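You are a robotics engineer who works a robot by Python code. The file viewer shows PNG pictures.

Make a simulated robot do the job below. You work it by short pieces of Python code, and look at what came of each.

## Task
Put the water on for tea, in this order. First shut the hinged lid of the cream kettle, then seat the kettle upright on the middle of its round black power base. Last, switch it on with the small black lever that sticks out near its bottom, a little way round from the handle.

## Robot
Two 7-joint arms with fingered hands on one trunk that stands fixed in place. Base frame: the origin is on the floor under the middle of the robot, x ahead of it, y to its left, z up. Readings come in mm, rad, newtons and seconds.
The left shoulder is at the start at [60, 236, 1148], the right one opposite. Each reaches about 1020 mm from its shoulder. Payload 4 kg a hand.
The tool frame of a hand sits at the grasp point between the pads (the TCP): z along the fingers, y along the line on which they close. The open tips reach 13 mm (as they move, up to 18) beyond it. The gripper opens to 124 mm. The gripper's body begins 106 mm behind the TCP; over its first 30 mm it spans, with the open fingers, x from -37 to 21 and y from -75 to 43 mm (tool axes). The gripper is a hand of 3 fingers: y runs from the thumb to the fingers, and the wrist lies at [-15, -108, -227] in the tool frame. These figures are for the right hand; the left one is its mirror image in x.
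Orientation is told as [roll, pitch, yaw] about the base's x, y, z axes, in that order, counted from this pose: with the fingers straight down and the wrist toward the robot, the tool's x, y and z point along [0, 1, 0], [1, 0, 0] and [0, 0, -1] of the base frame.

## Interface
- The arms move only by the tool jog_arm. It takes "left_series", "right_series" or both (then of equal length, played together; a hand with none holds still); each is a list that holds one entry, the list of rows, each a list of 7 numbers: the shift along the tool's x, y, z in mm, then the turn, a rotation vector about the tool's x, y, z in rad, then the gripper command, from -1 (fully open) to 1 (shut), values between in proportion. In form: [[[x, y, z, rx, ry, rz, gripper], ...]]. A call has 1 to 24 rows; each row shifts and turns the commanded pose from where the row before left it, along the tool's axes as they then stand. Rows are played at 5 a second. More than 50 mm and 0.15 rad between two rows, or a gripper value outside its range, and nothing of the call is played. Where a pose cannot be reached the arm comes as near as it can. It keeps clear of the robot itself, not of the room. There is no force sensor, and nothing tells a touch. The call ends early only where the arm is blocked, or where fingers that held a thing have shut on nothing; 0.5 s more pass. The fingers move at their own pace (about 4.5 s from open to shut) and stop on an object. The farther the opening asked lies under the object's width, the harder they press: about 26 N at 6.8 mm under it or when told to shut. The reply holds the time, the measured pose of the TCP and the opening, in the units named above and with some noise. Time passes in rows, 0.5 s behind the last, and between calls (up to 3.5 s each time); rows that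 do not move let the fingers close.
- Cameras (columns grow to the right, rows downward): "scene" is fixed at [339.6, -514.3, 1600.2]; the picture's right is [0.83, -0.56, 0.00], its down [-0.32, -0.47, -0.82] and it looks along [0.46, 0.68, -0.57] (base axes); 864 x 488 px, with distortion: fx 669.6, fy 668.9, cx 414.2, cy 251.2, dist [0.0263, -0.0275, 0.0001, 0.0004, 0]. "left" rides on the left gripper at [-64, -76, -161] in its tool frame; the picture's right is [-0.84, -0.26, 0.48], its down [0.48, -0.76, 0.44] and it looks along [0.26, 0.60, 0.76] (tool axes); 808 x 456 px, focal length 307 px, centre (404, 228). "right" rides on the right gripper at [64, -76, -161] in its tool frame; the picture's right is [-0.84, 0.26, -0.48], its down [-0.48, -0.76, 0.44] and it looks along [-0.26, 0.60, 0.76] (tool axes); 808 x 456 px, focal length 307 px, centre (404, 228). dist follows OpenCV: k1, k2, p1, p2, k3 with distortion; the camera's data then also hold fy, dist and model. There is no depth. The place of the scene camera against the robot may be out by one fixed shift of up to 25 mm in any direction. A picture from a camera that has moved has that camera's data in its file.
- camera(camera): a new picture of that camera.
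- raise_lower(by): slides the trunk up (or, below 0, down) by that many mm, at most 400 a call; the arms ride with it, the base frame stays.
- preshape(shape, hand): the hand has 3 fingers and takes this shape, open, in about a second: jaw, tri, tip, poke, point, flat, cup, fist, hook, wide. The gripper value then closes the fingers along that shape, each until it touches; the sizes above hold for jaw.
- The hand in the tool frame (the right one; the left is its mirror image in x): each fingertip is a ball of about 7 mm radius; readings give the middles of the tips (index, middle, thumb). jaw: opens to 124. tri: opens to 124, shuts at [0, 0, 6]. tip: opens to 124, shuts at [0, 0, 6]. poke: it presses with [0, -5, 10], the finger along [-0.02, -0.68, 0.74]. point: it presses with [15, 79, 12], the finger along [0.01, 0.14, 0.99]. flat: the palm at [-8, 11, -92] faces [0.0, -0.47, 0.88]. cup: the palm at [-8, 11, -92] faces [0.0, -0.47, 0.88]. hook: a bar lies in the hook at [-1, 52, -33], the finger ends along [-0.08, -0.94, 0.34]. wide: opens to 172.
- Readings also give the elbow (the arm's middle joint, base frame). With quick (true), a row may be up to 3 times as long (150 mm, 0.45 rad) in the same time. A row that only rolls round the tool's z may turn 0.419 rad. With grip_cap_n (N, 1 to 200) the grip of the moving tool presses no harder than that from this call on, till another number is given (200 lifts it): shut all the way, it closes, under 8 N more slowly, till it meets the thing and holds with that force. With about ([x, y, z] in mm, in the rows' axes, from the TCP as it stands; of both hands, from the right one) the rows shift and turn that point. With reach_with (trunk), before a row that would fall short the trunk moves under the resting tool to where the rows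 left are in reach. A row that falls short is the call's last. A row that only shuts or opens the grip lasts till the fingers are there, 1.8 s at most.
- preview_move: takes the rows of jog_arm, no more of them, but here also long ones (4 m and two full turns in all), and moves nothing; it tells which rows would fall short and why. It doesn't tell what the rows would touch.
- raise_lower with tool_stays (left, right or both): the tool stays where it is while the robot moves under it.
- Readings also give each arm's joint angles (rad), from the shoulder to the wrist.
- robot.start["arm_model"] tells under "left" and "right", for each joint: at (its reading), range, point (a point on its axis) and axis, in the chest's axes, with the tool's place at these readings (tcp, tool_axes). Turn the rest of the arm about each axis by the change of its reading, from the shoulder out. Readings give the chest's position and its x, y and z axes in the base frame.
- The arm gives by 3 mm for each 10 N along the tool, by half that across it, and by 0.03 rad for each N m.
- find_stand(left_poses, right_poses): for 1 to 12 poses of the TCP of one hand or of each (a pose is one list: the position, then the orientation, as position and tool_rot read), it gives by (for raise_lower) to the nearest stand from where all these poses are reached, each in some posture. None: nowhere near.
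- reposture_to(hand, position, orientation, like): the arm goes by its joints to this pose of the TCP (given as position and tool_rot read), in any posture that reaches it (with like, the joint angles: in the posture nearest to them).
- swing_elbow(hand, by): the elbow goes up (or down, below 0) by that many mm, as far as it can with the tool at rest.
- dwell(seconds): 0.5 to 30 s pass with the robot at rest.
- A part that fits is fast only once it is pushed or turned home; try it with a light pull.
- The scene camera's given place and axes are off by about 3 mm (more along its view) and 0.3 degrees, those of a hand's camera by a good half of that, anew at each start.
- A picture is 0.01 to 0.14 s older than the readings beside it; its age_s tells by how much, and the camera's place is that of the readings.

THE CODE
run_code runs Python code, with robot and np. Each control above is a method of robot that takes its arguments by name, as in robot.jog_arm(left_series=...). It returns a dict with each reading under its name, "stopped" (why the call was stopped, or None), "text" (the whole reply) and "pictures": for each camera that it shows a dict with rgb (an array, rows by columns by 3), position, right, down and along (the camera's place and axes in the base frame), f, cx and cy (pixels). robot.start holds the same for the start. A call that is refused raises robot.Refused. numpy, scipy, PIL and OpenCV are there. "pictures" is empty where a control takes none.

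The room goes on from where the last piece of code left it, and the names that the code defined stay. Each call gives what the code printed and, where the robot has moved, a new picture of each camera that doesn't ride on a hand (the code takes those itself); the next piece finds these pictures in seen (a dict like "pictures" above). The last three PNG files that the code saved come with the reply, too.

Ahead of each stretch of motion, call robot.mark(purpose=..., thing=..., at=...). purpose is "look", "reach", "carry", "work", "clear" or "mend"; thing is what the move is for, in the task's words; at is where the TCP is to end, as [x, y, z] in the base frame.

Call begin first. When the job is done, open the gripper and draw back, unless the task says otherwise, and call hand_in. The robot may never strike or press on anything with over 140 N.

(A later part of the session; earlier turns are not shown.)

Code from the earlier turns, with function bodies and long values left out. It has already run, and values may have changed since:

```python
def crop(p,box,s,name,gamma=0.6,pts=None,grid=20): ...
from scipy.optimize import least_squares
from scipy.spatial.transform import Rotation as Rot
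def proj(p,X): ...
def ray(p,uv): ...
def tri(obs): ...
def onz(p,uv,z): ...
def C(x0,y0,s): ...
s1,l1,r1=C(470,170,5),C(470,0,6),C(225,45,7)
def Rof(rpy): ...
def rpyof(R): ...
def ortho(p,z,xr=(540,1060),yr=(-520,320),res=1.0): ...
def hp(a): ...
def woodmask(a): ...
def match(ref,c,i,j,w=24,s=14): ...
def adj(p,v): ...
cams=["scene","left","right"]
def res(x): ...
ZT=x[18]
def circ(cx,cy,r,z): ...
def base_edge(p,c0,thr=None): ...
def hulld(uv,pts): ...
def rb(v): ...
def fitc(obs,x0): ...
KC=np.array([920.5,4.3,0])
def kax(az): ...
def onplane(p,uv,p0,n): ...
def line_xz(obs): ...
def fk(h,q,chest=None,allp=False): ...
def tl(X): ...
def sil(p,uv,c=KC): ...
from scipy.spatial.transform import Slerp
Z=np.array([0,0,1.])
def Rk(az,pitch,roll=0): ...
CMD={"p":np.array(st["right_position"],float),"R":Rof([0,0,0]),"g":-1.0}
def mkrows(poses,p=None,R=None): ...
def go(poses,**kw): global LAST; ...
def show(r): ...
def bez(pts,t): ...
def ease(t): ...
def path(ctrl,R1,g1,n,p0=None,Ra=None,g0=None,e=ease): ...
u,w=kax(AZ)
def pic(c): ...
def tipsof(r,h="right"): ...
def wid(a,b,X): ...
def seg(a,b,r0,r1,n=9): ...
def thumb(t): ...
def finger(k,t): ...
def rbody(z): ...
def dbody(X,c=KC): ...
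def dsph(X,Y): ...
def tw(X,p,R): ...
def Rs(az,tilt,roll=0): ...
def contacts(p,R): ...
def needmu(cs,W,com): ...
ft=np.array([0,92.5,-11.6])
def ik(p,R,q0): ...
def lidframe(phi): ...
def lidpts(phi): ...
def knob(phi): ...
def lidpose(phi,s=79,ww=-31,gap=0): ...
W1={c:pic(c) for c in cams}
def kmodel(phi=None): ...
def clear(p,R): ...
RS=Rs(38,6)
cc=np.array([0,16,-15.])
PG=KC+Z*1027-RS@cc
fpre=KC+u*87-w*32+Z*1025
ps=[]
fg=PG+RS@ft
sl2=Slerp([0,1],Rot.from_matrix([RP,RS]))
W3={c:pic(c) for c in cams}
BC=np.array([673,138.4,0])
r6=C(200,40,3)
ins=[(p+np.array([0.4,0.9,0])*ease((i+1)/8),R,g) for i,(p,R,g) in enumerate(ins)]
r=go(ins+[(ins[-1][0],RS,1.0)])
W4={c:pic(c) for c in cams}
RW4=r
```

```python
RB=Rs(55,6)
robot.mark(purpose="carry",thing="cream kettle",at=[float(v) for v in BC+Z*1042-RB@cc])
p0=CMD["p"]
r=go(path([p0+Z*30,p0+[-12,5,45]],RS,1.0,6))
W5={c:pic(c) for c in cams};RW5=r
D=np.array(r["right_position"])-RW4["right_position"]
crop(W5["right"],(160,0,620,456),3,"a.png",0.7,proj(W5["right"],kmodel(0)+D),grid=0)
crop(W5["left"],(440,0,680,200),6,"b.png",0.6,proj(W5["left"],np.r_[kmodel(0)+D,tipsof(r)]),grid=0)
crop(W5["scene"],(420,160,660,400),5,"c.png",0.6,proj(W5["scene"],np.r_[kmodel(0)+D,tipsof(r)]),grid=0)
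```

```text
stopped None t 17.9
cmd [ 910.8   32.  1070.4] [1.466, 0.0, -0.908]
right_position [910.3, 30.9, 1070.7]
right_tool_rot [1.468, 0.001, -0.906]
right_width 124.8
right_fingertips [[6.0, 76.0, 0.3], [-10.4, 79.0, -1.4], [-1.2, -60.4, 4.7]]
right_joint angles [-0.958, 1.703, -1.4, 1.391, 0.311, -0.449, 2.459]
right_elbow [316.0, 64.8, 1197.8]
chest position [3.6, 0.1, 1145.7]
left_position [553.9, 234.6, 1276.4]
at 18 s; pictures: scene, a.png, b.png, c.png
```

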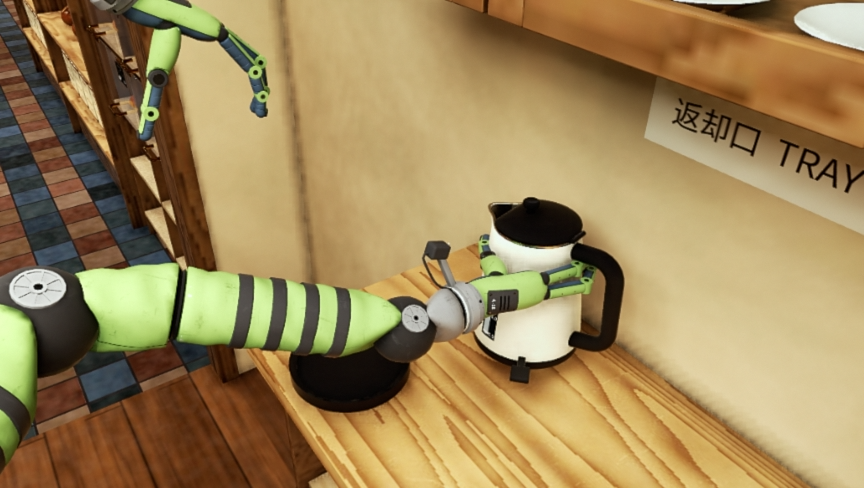

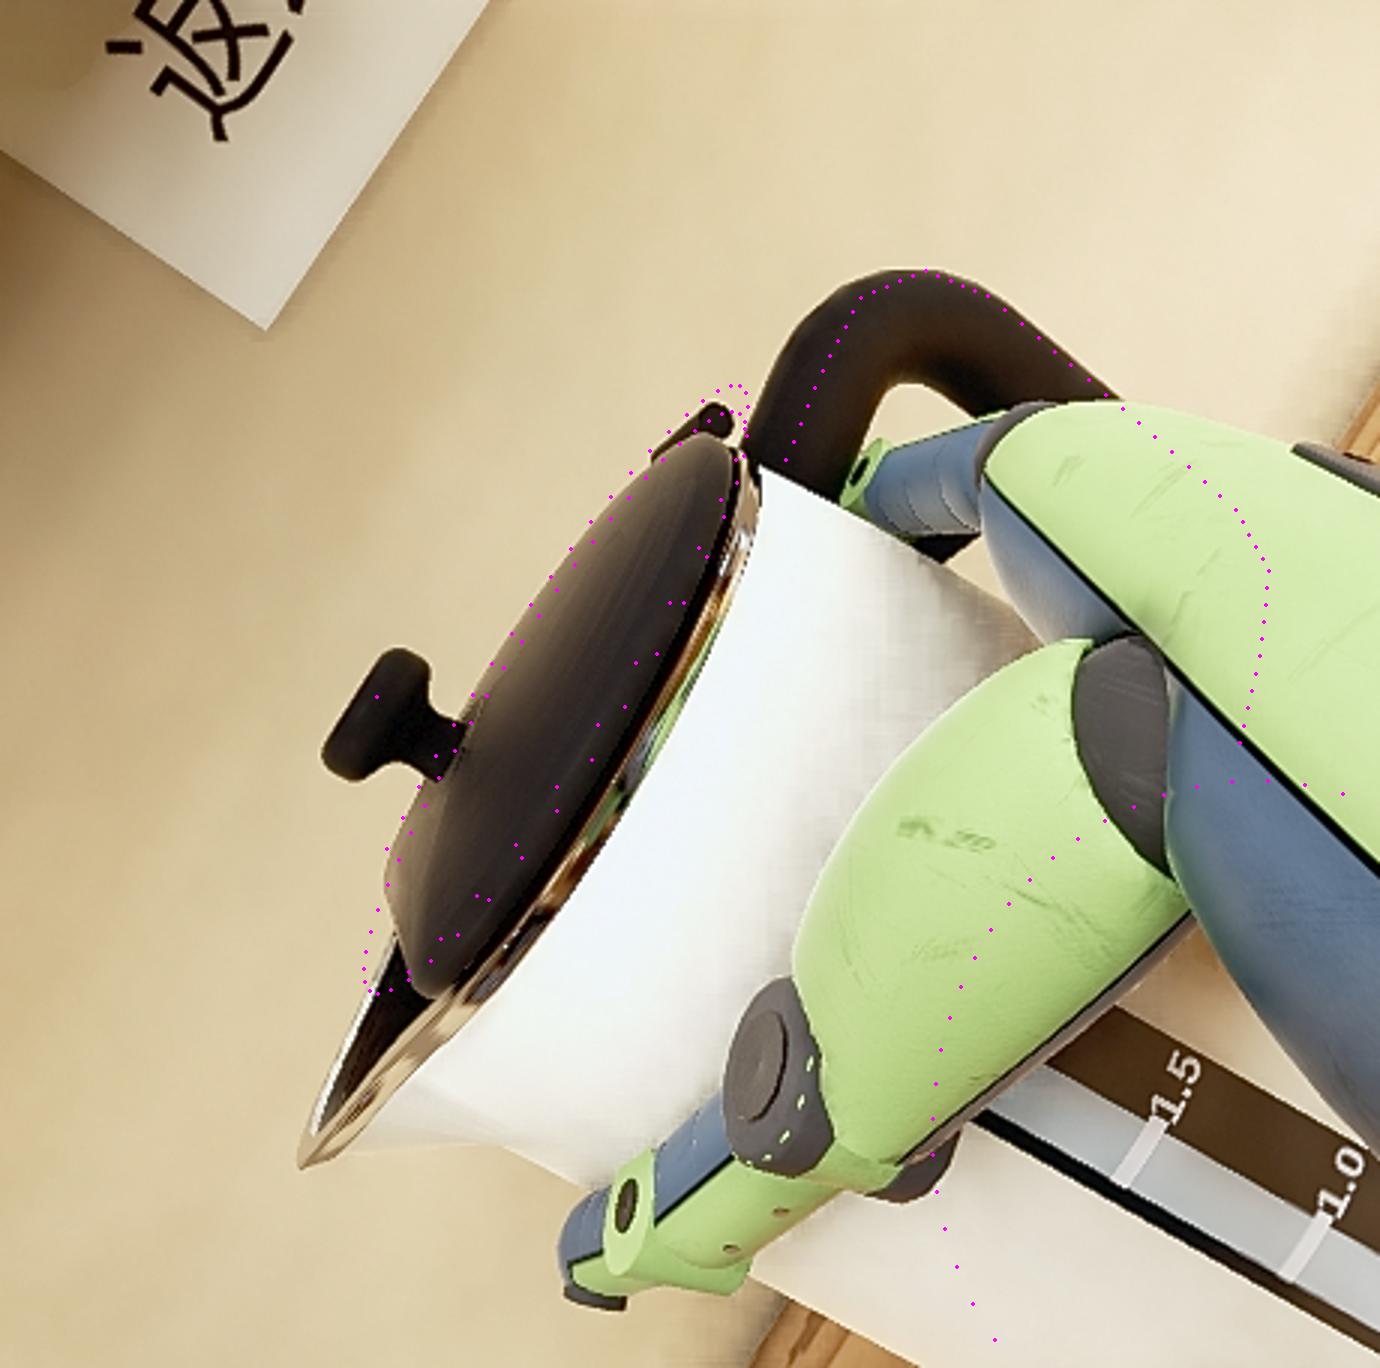

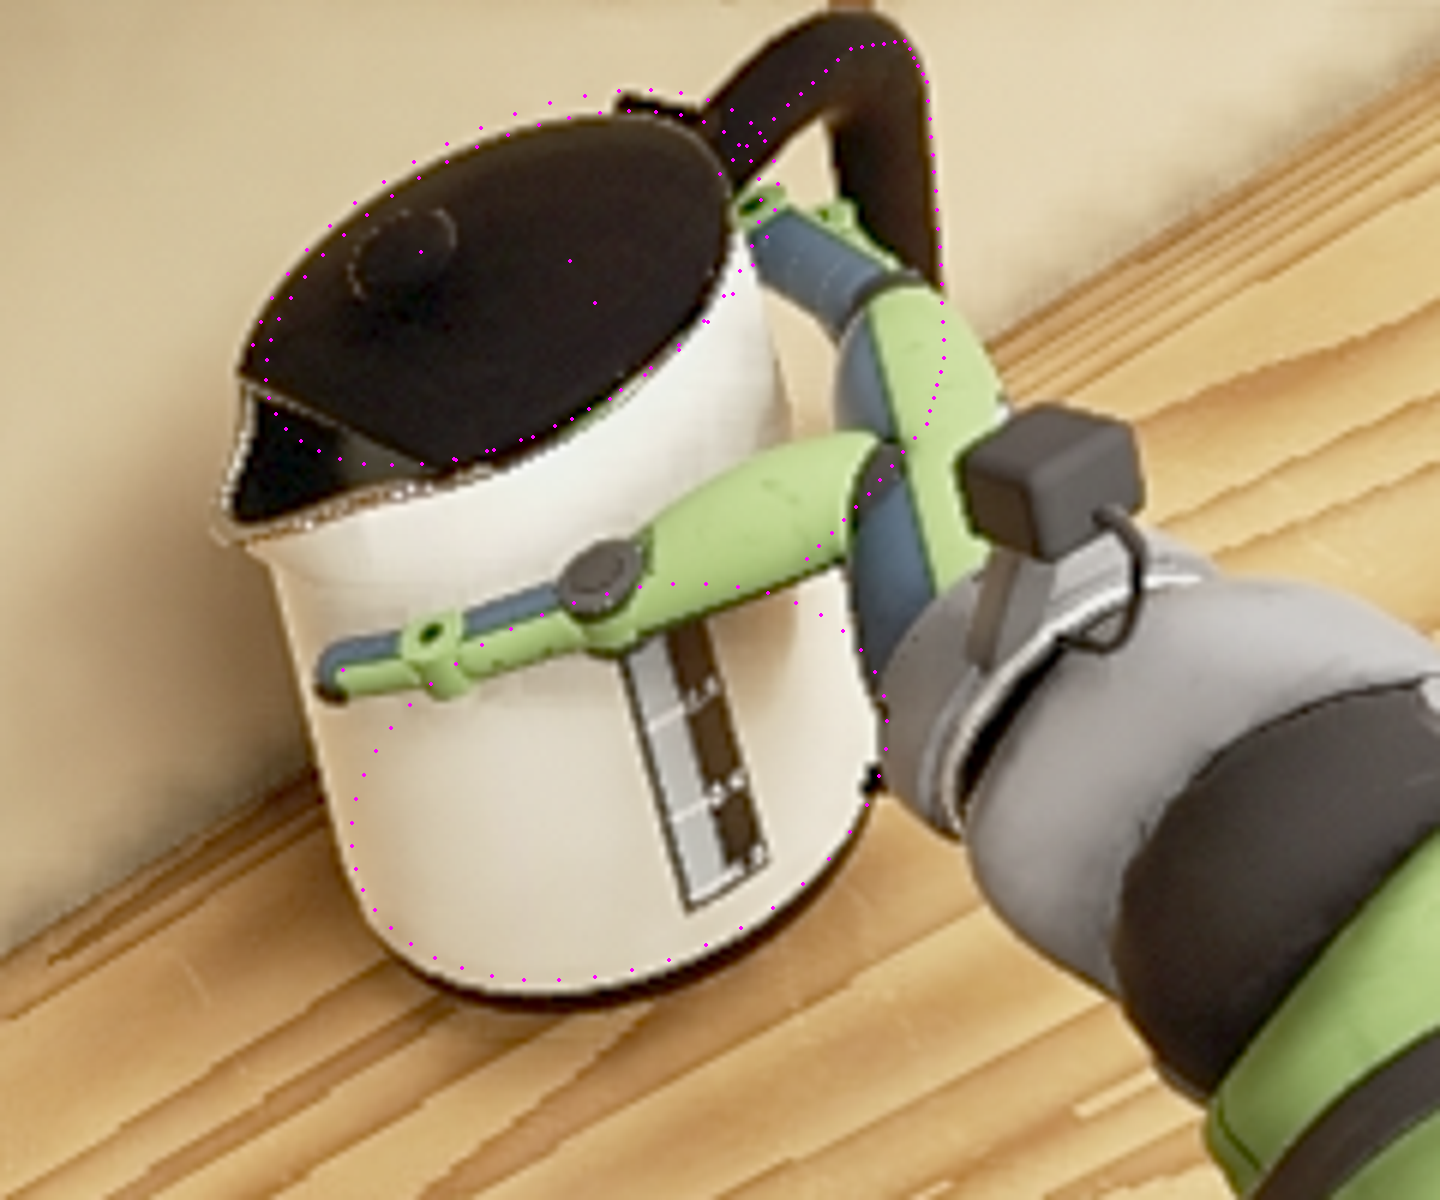

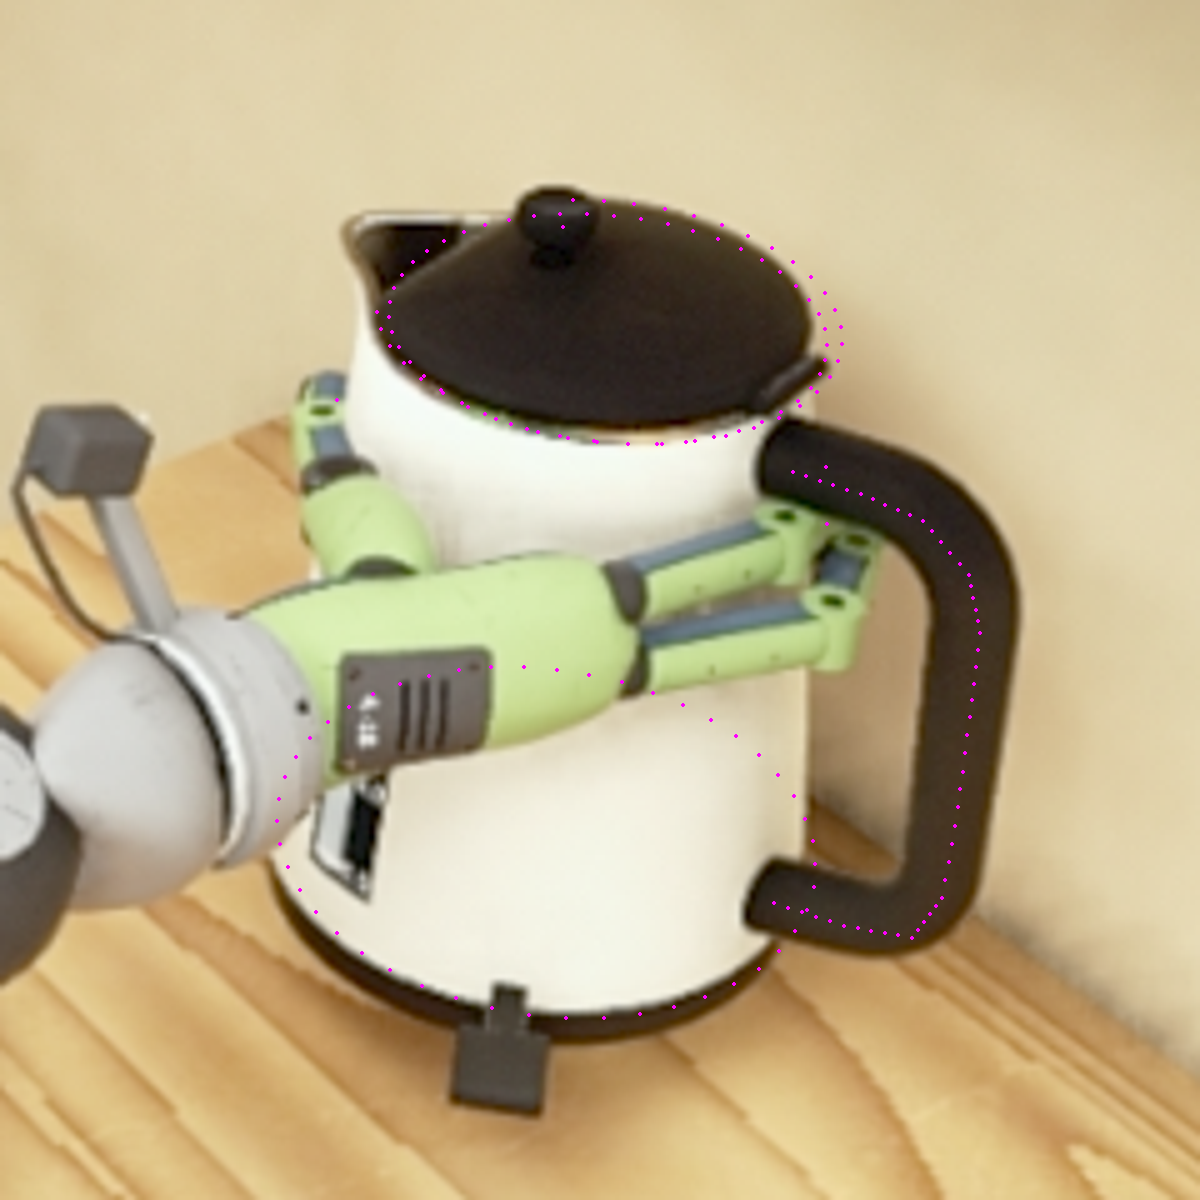

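```python
sa,sb,la=C(420,180,5),C(420,160,5),C(440,0,6)
X3={"spout":[906.8,82.4,1078.1],"knob":[918.3,16.3,1104.9],"hinge":[949.3,-52.7,1078.6],"t1":[817.7,-66.4,905.9],"t2":[834.2,-84.8,905.1],"root":[860.9,-45.8,906.8],"hb":[920,-73,920],"ht":[917,-57,1058],"gBL":[845.8,19.6,917.9],"gBR":[844.8,-5.7,918.8],"gTL":[857.3,17.5,1026],"gTR":[856.4,-4.2,1026.6]}
REF={"scene":dict(spout=sa(410,248),knob=sa(618,252),hinge=sa(873,411),t1=sa(479,1108),t2=sa(568,1124),root=sa(545,993),hb=sa(781,930),ht=sa(799,515),gBL=s1(108,905),gBR=s1(161,955),gTL=s1(169,605),gTR=s1(219,645)),
"left":dict(spout=la(276,585),knob=la(464,345),hinge=la(675,203),gBL=la(688,958),gBR=la(768,912),gTL=la(628,687),gTR=la(708,642))}
def refpt(c,k):
    p=W3[c];d=ray(p,REF[c][k]);return p["position"]+d*((np.array(X3[k])-p["position"])@d)
K0=KC+Z*ZT
def kpose(W,obs,x0):
    def f(x):
        R=Rot.from_rotvec(x[3:]).as_matrix()
        return np.concatenate([proj(W[c],x[:3]+R@(refpt(c,k)-K0))[0]-uv for c in obs for k,uv in obs[c].items()])
    s=least_squares(f,x0,x_scale=[1,1,1,.01,.01,.01]);print("bottom centre",s.x[:3],"rot deg",np.degrees(s.x[3:]),"rms",s.fun.std().round(2));return s.x[:3],Rot.from_rotvec(s.x[3:]).as_matrix()
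kp,kR=kpose(W5,{"scene":dict(spout=sb(343,228),knob=sb(556,214),hinge=sb(828,365),t1=sb(450,1104),t2=sb(542,1114),root=sb(510,985),hb=sb(744,915),ht=sb(756,470),gBL=sb(311,854),gBR=sb(367,904)),
"left":dict(spout=la(213,530),knob=la(403,258),hinge=la(616,101),gBL=la(688,914),gBR=la(773,862))},np.r_[K0+D,0,0,0])
kin=CMD["R"].T@(kp-CMD["p"]);kRin=CMD["R"].T@kR;print(kin)
crop(W1["scene"],(280,310,420,420),9,"a.png",0.35,grid=0)
crop(W1["left"],(480,210,620,335),8,"b.png",0.35,grid=0)
```

```text
bottom centre [903.8  13.  924.3] rot deg [-1.5  1.1  3.3] rms 0.35
[-147.1   10.6   -1.9]
at 18 s; pictures: a.png, b.png
```

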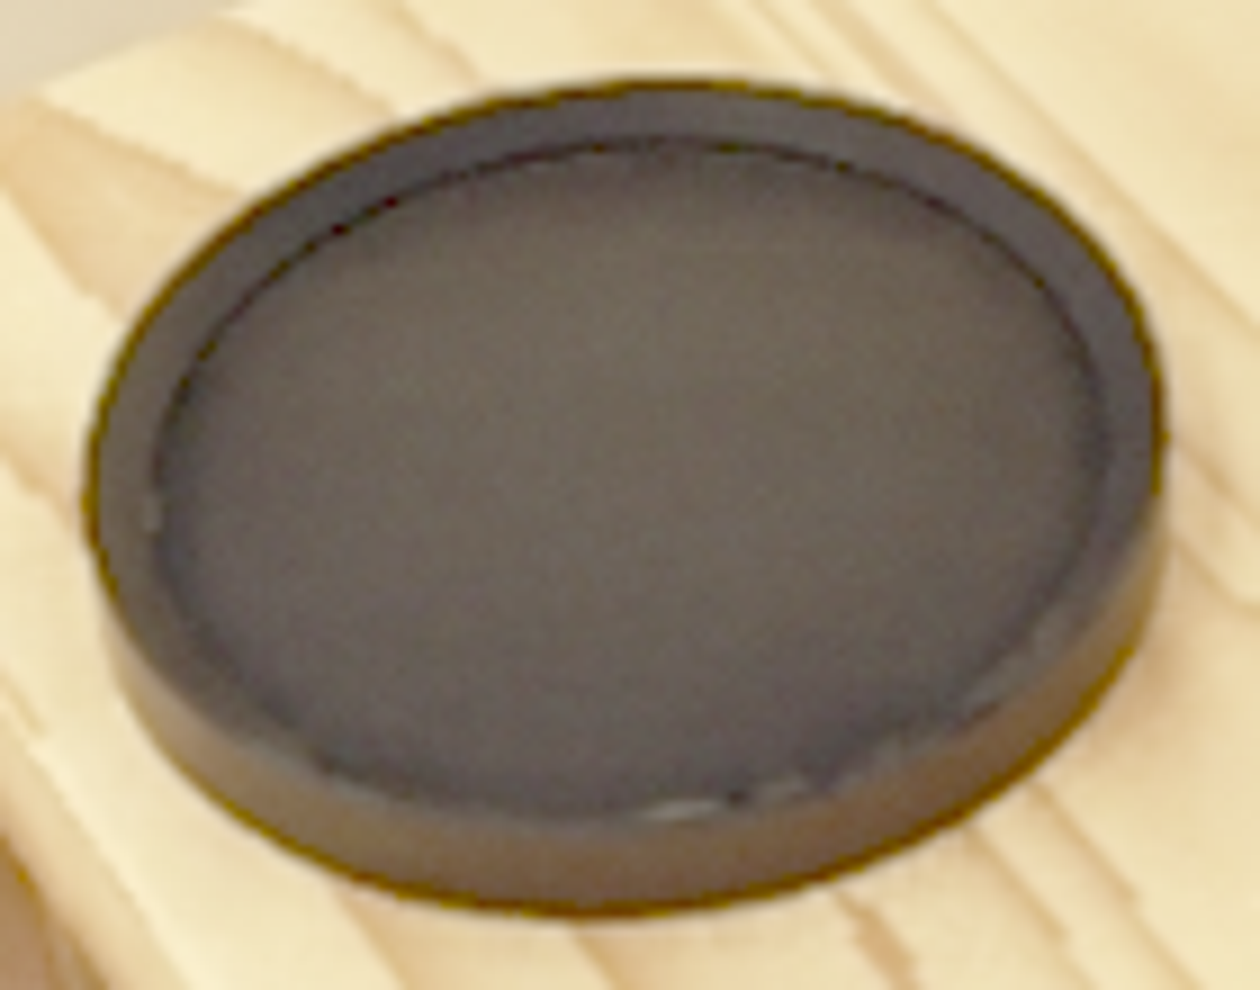

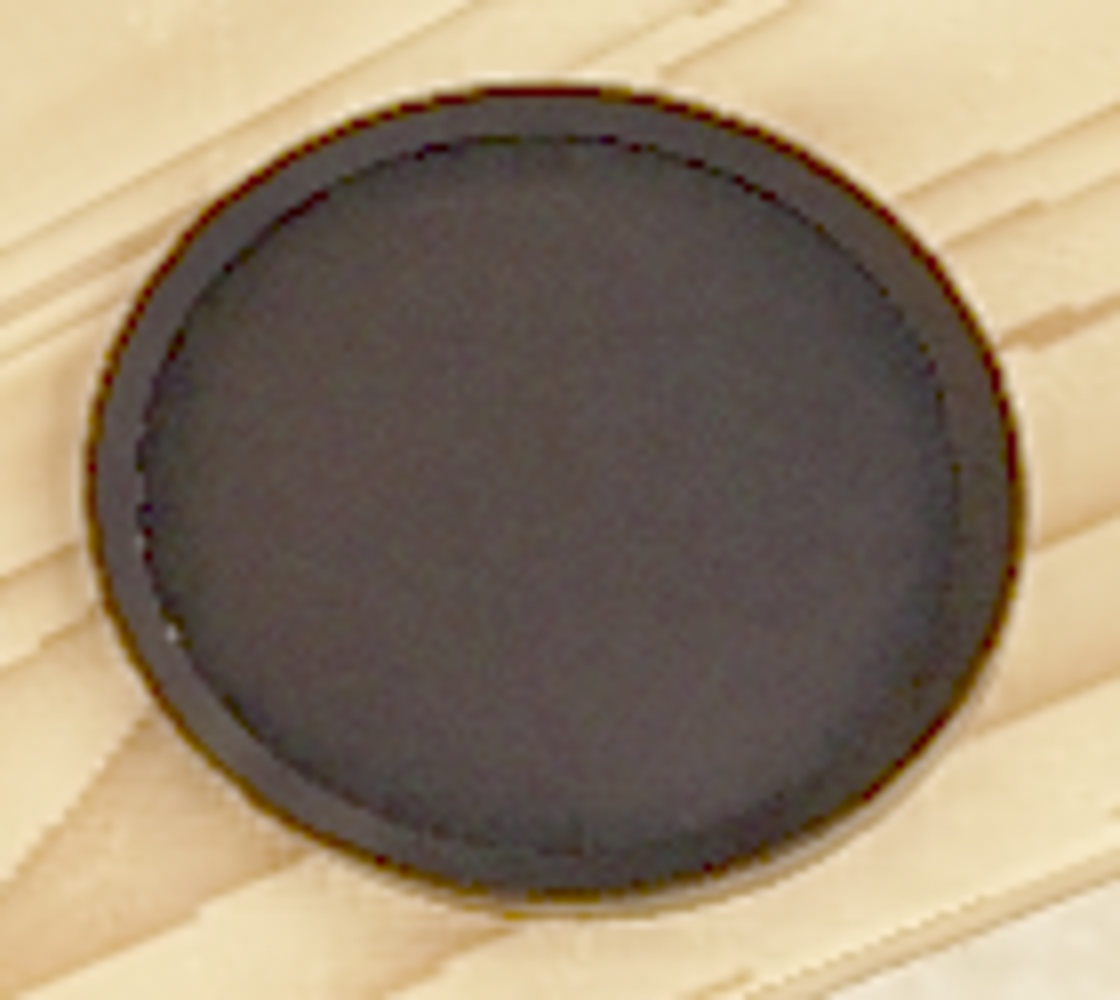

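```python
kRg=Rot.from_euler("z",22,degrees=True).as_matrix();RB=kRg@kRin.T
sl=Slerp([0,1],Rot.from_matrix([CMD["R"],RB]));ps=[];n=15
for t in np.arange(1,n+1)/n:
    e=ease(t);R=sl(e).as_matrix();ps.append((bez([kp,kp+[-70,35,14],BC+[8,-4,945],BC+Z*915],e)-R@kin,R,1.0))
print(np.array([p+R@kin for p,R,g in ps]))
pv=robot.preview_move(right_series=[mkrows(ps)]);print(pv["text"])
if "every row is in reach" in pv["text"]:
    robot.mark(purpose="carry",thing="cream kettle",at=[float(v) for v in BC+Z*897-RB@kin])
    r=go(ps)
    W6={c:pic(c) for c in cams};RW6=r
    def kat(kp,kR): return kp+(kmodel(0)-K0)@kR.T
    Xm=np.r_[kat(BC+Z*915,kRg),circ(*BC[:2],90,903.5)[::12]]
    crop(W6["right"],(160,0,620,456),3,"a.png",0.7,proj(W6["right"],Xm),grid=0)
    crop(W6["left"],(440,110,700,350),5,"b.png",0.6,proj(W6["left"],Xm),grid=0)
    crop(W6["scene"],(230,180,480,430),5,"c.png",0.6,proj(W6["scene"],Xm),grid=0)
```

```text
[[901.4  14.2 924.8]
 [894.2  17.8 926.1]
 [881.6  24.3 928.1]
 [863.3  34.  930.6]
 [839.3  46.8 933. ]
 [811.   62.2 935. ]
 [780.4  78.9 936.1]
 [750.4  95.5 935.9]
 [723.7 110.3 934.2]
 [702.6 122.  931.1]
 [687.8 130.3 927. ]
 [679.1 135.1 922.6]
 [674.8 137.4 918.7]
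 [673.3 138.2 916. ]
 [673.  138.4 915. ]]
every row is in reach
right fingertips at the last pose, as now bent (base frame): [[736.0, 113.0, 1067.0], [736.0, 108.0, 1051.0], [623.0, 189.0, 1061.0]]
stopped None t 21.7
cmd [ 672.2  154.  1061.7] [1.498, 0.009, -0.581]
right_position [670.9, 153.1, 1060.8]
right_tool_rot [1.497, 0.011, -0.58]
right_width 125.3
right_fingertips [[5.2, 77.4, 0.5], [-11.5, 79.2, -1.4], [-1.6, -59.0, 4.6]]
right_joint angles [-1.428, 1.607, -1.166, 2.016, 0.257, -0.92, 2.473]
right_elbow [149.7, 139.0, 1249.1]
chest position [3.3, 1.6, 1147.0]
left_position [553.6, 234.8, 1276.3]
at 22 s; pictures: scene, a.png, b.png, c.png
```

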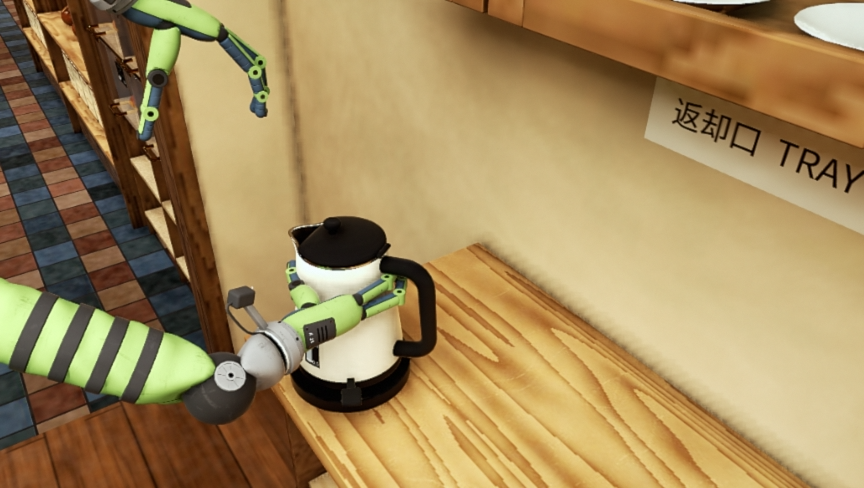

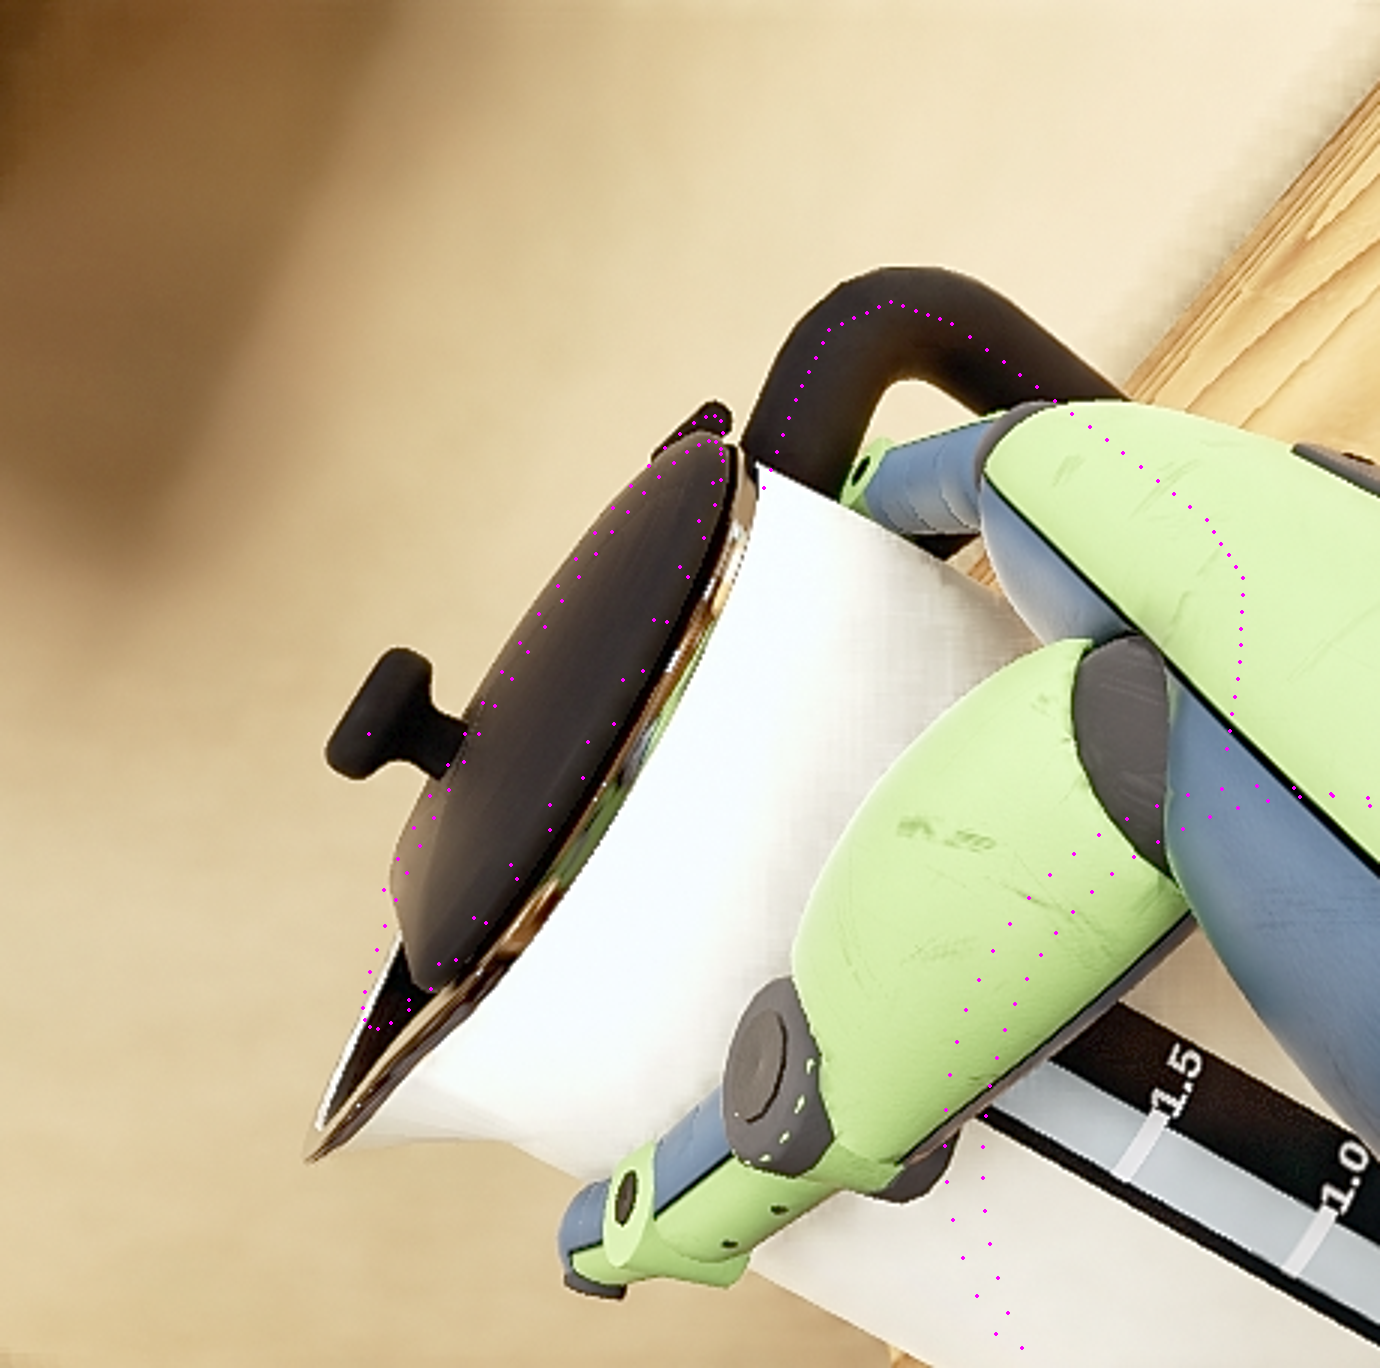

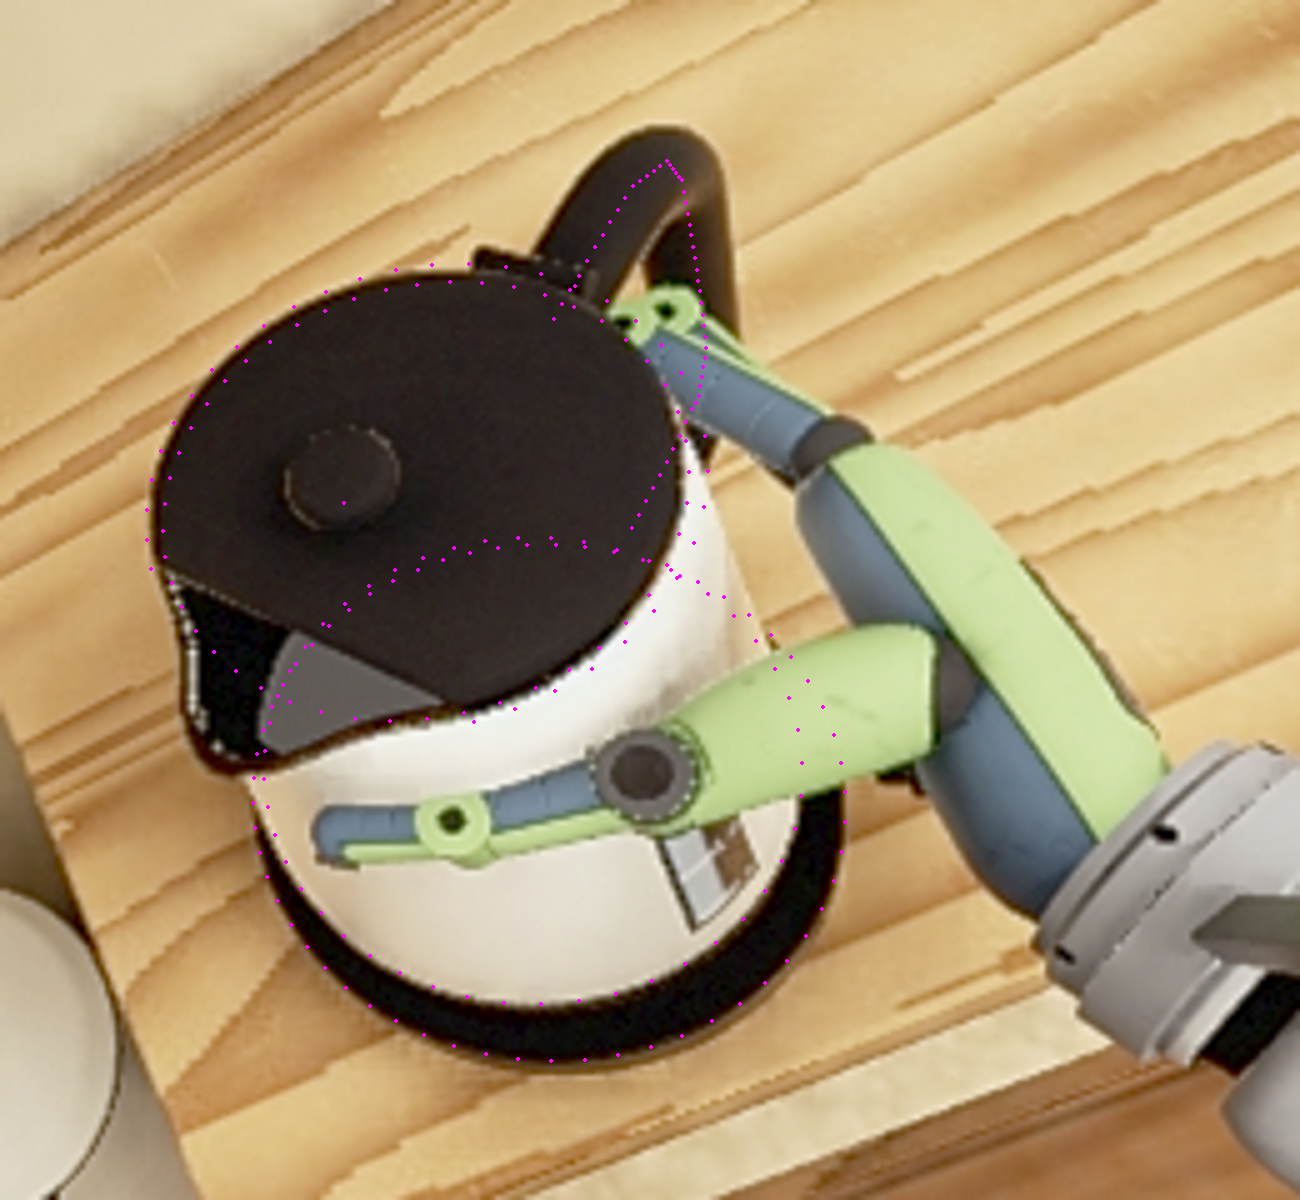

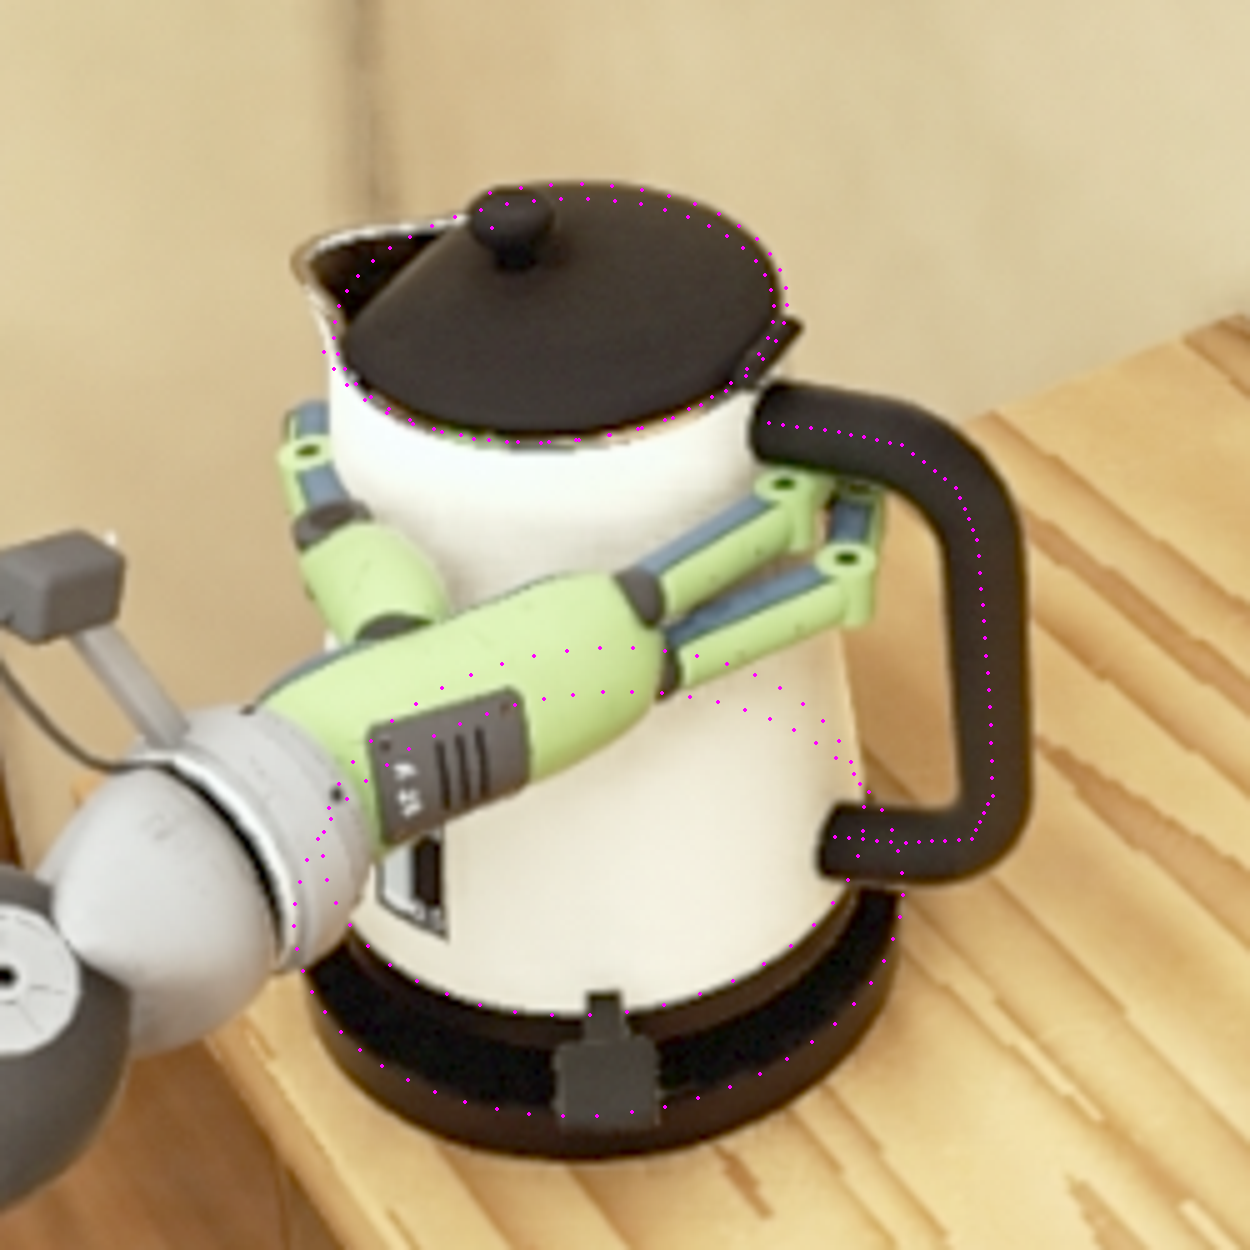

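```python
sc,lc=C(230,180,5),C(440,110,5)
kp,kR=kpose(W6,{"scene":dict(spout=sc(293,264),knob=sc(511,215),hinge=sc(801,325),t1=sc(559,1131),t2=sc(660,1129),root=sc(603,993),gBL=sc(379,902),gBR=sc(447,940)),
"left":dict(spout=lc(208,768),knob=lc(342,478),hinge=lc(474,255),gBL=lc(693,934),gBR=lc(762,872))},np.r_[BC+Z*915,0,0,.38])
def fitfix(obs,r_,x0):
    def f(v): return np.concatenate([hulld(proj(p,circ(v[0],v[1],r_,v[2])),np.array(pts)) for p,pts in obs])
    s=least_squares(f,x0);return s.x,s.fun.std()
print("white",fitfix([(W6["scene"],[sc(*a) for a in [(360,930),(420,978),(500,1006),(560,1014),(660,1008),(740,980),(800,941),(845,893)]]),(W6["left"],[lc(*a) for a in [(275,855),(320,922),(400,980),(480,1005),(560,1008),(650,986),(730,938),(780,870),(799,810)]])],78.8,[673,138,930]))
print("lid",fitfix([(W6["scene"],[sc(*a) for a in [(345,365),(420,419),(540,437),(660,420),(779,300),(755,235),(690,196),(590,182)]]),(W6["left"],[lc(*a) for a in [(152,510),(185,410),(260,330),(350,284),(440,269),(660,385),(684,480),(655,590),(590,660)]])],59.5,[673,138,1112]))
print("base now",fitfix([(W6["scene"],[sc(*a) for a in [(330,1045),(400,1113),(500,1153),(600,1162),(720,1141),(820,1085),(885,1000)]])],90.2,[673,138,883]))
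```

```text
bottom centre [672.2 137.4 913.3] rot deg [-0.4  0.6 21.9] rms 0.67
white (array([672.8, 139.3, 930. ]), np.float64(0.7095131715964119))
lid (array([ 674.1,  140.1, 1111.5]), np.float64(0.7936877395857671))
base now (array([681.9, 154.2, 865. ]), np.float64(0.24634694295047047))
at 22 s; pictures: none, as the robot has not moved
```

```python
pe=CMD["p"]+[0.3,-0.2,-19]
robot.mark(purpose="carry",thing="cream kettle",at=[float(v) for v in pe])
r=go(path([pe],RB,1.0,5))
W7={c:pic(c) for c in cams};RW7=r
Xm=np.r_[kat(BC+Z*897.5,kRg),circ(*BC[:2],90,903.5)[::12]]
crop(W7["right"],(160,0,620,456),3,"a.png",0.7,proj(W7["right"],Xm),grid=0)
crop(W7["left"],(440,110,700,350),5,"b.png",0.6,proj(W7["left"],Xm),grid=0)
crop(W7["scene"],(230,180,480,430),5,"c.png",0.6,proj(W7["scene"],Xm),grid=0)
```

```text
stopped None t 23.0
cmd [ 672.5  153.8 1042.7] [1.498, 0.009, -0.581]
right_position [671.2, 152.4, 1044.7]
right_tool_rot [1.499, 0.008, -0.578]
right_width 125.3
right_fingertips [[5.2, 77.4, 0.5], [-9.8, 78.5, -0.7], [-1.6, -59.0, 4.6]]
right_joint angles [-1.415, 1.648, -1.152, 2.004, 0.293, -0.935, 2.473]
right_elbow [156.2, 141.2, 1233.5]
chest position [3.1, 1.5, 1147.4]
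left_position [553.5, 234.8, 1276.5]
at 23 s; pictures: scene, a.png, b.png, c.png
```

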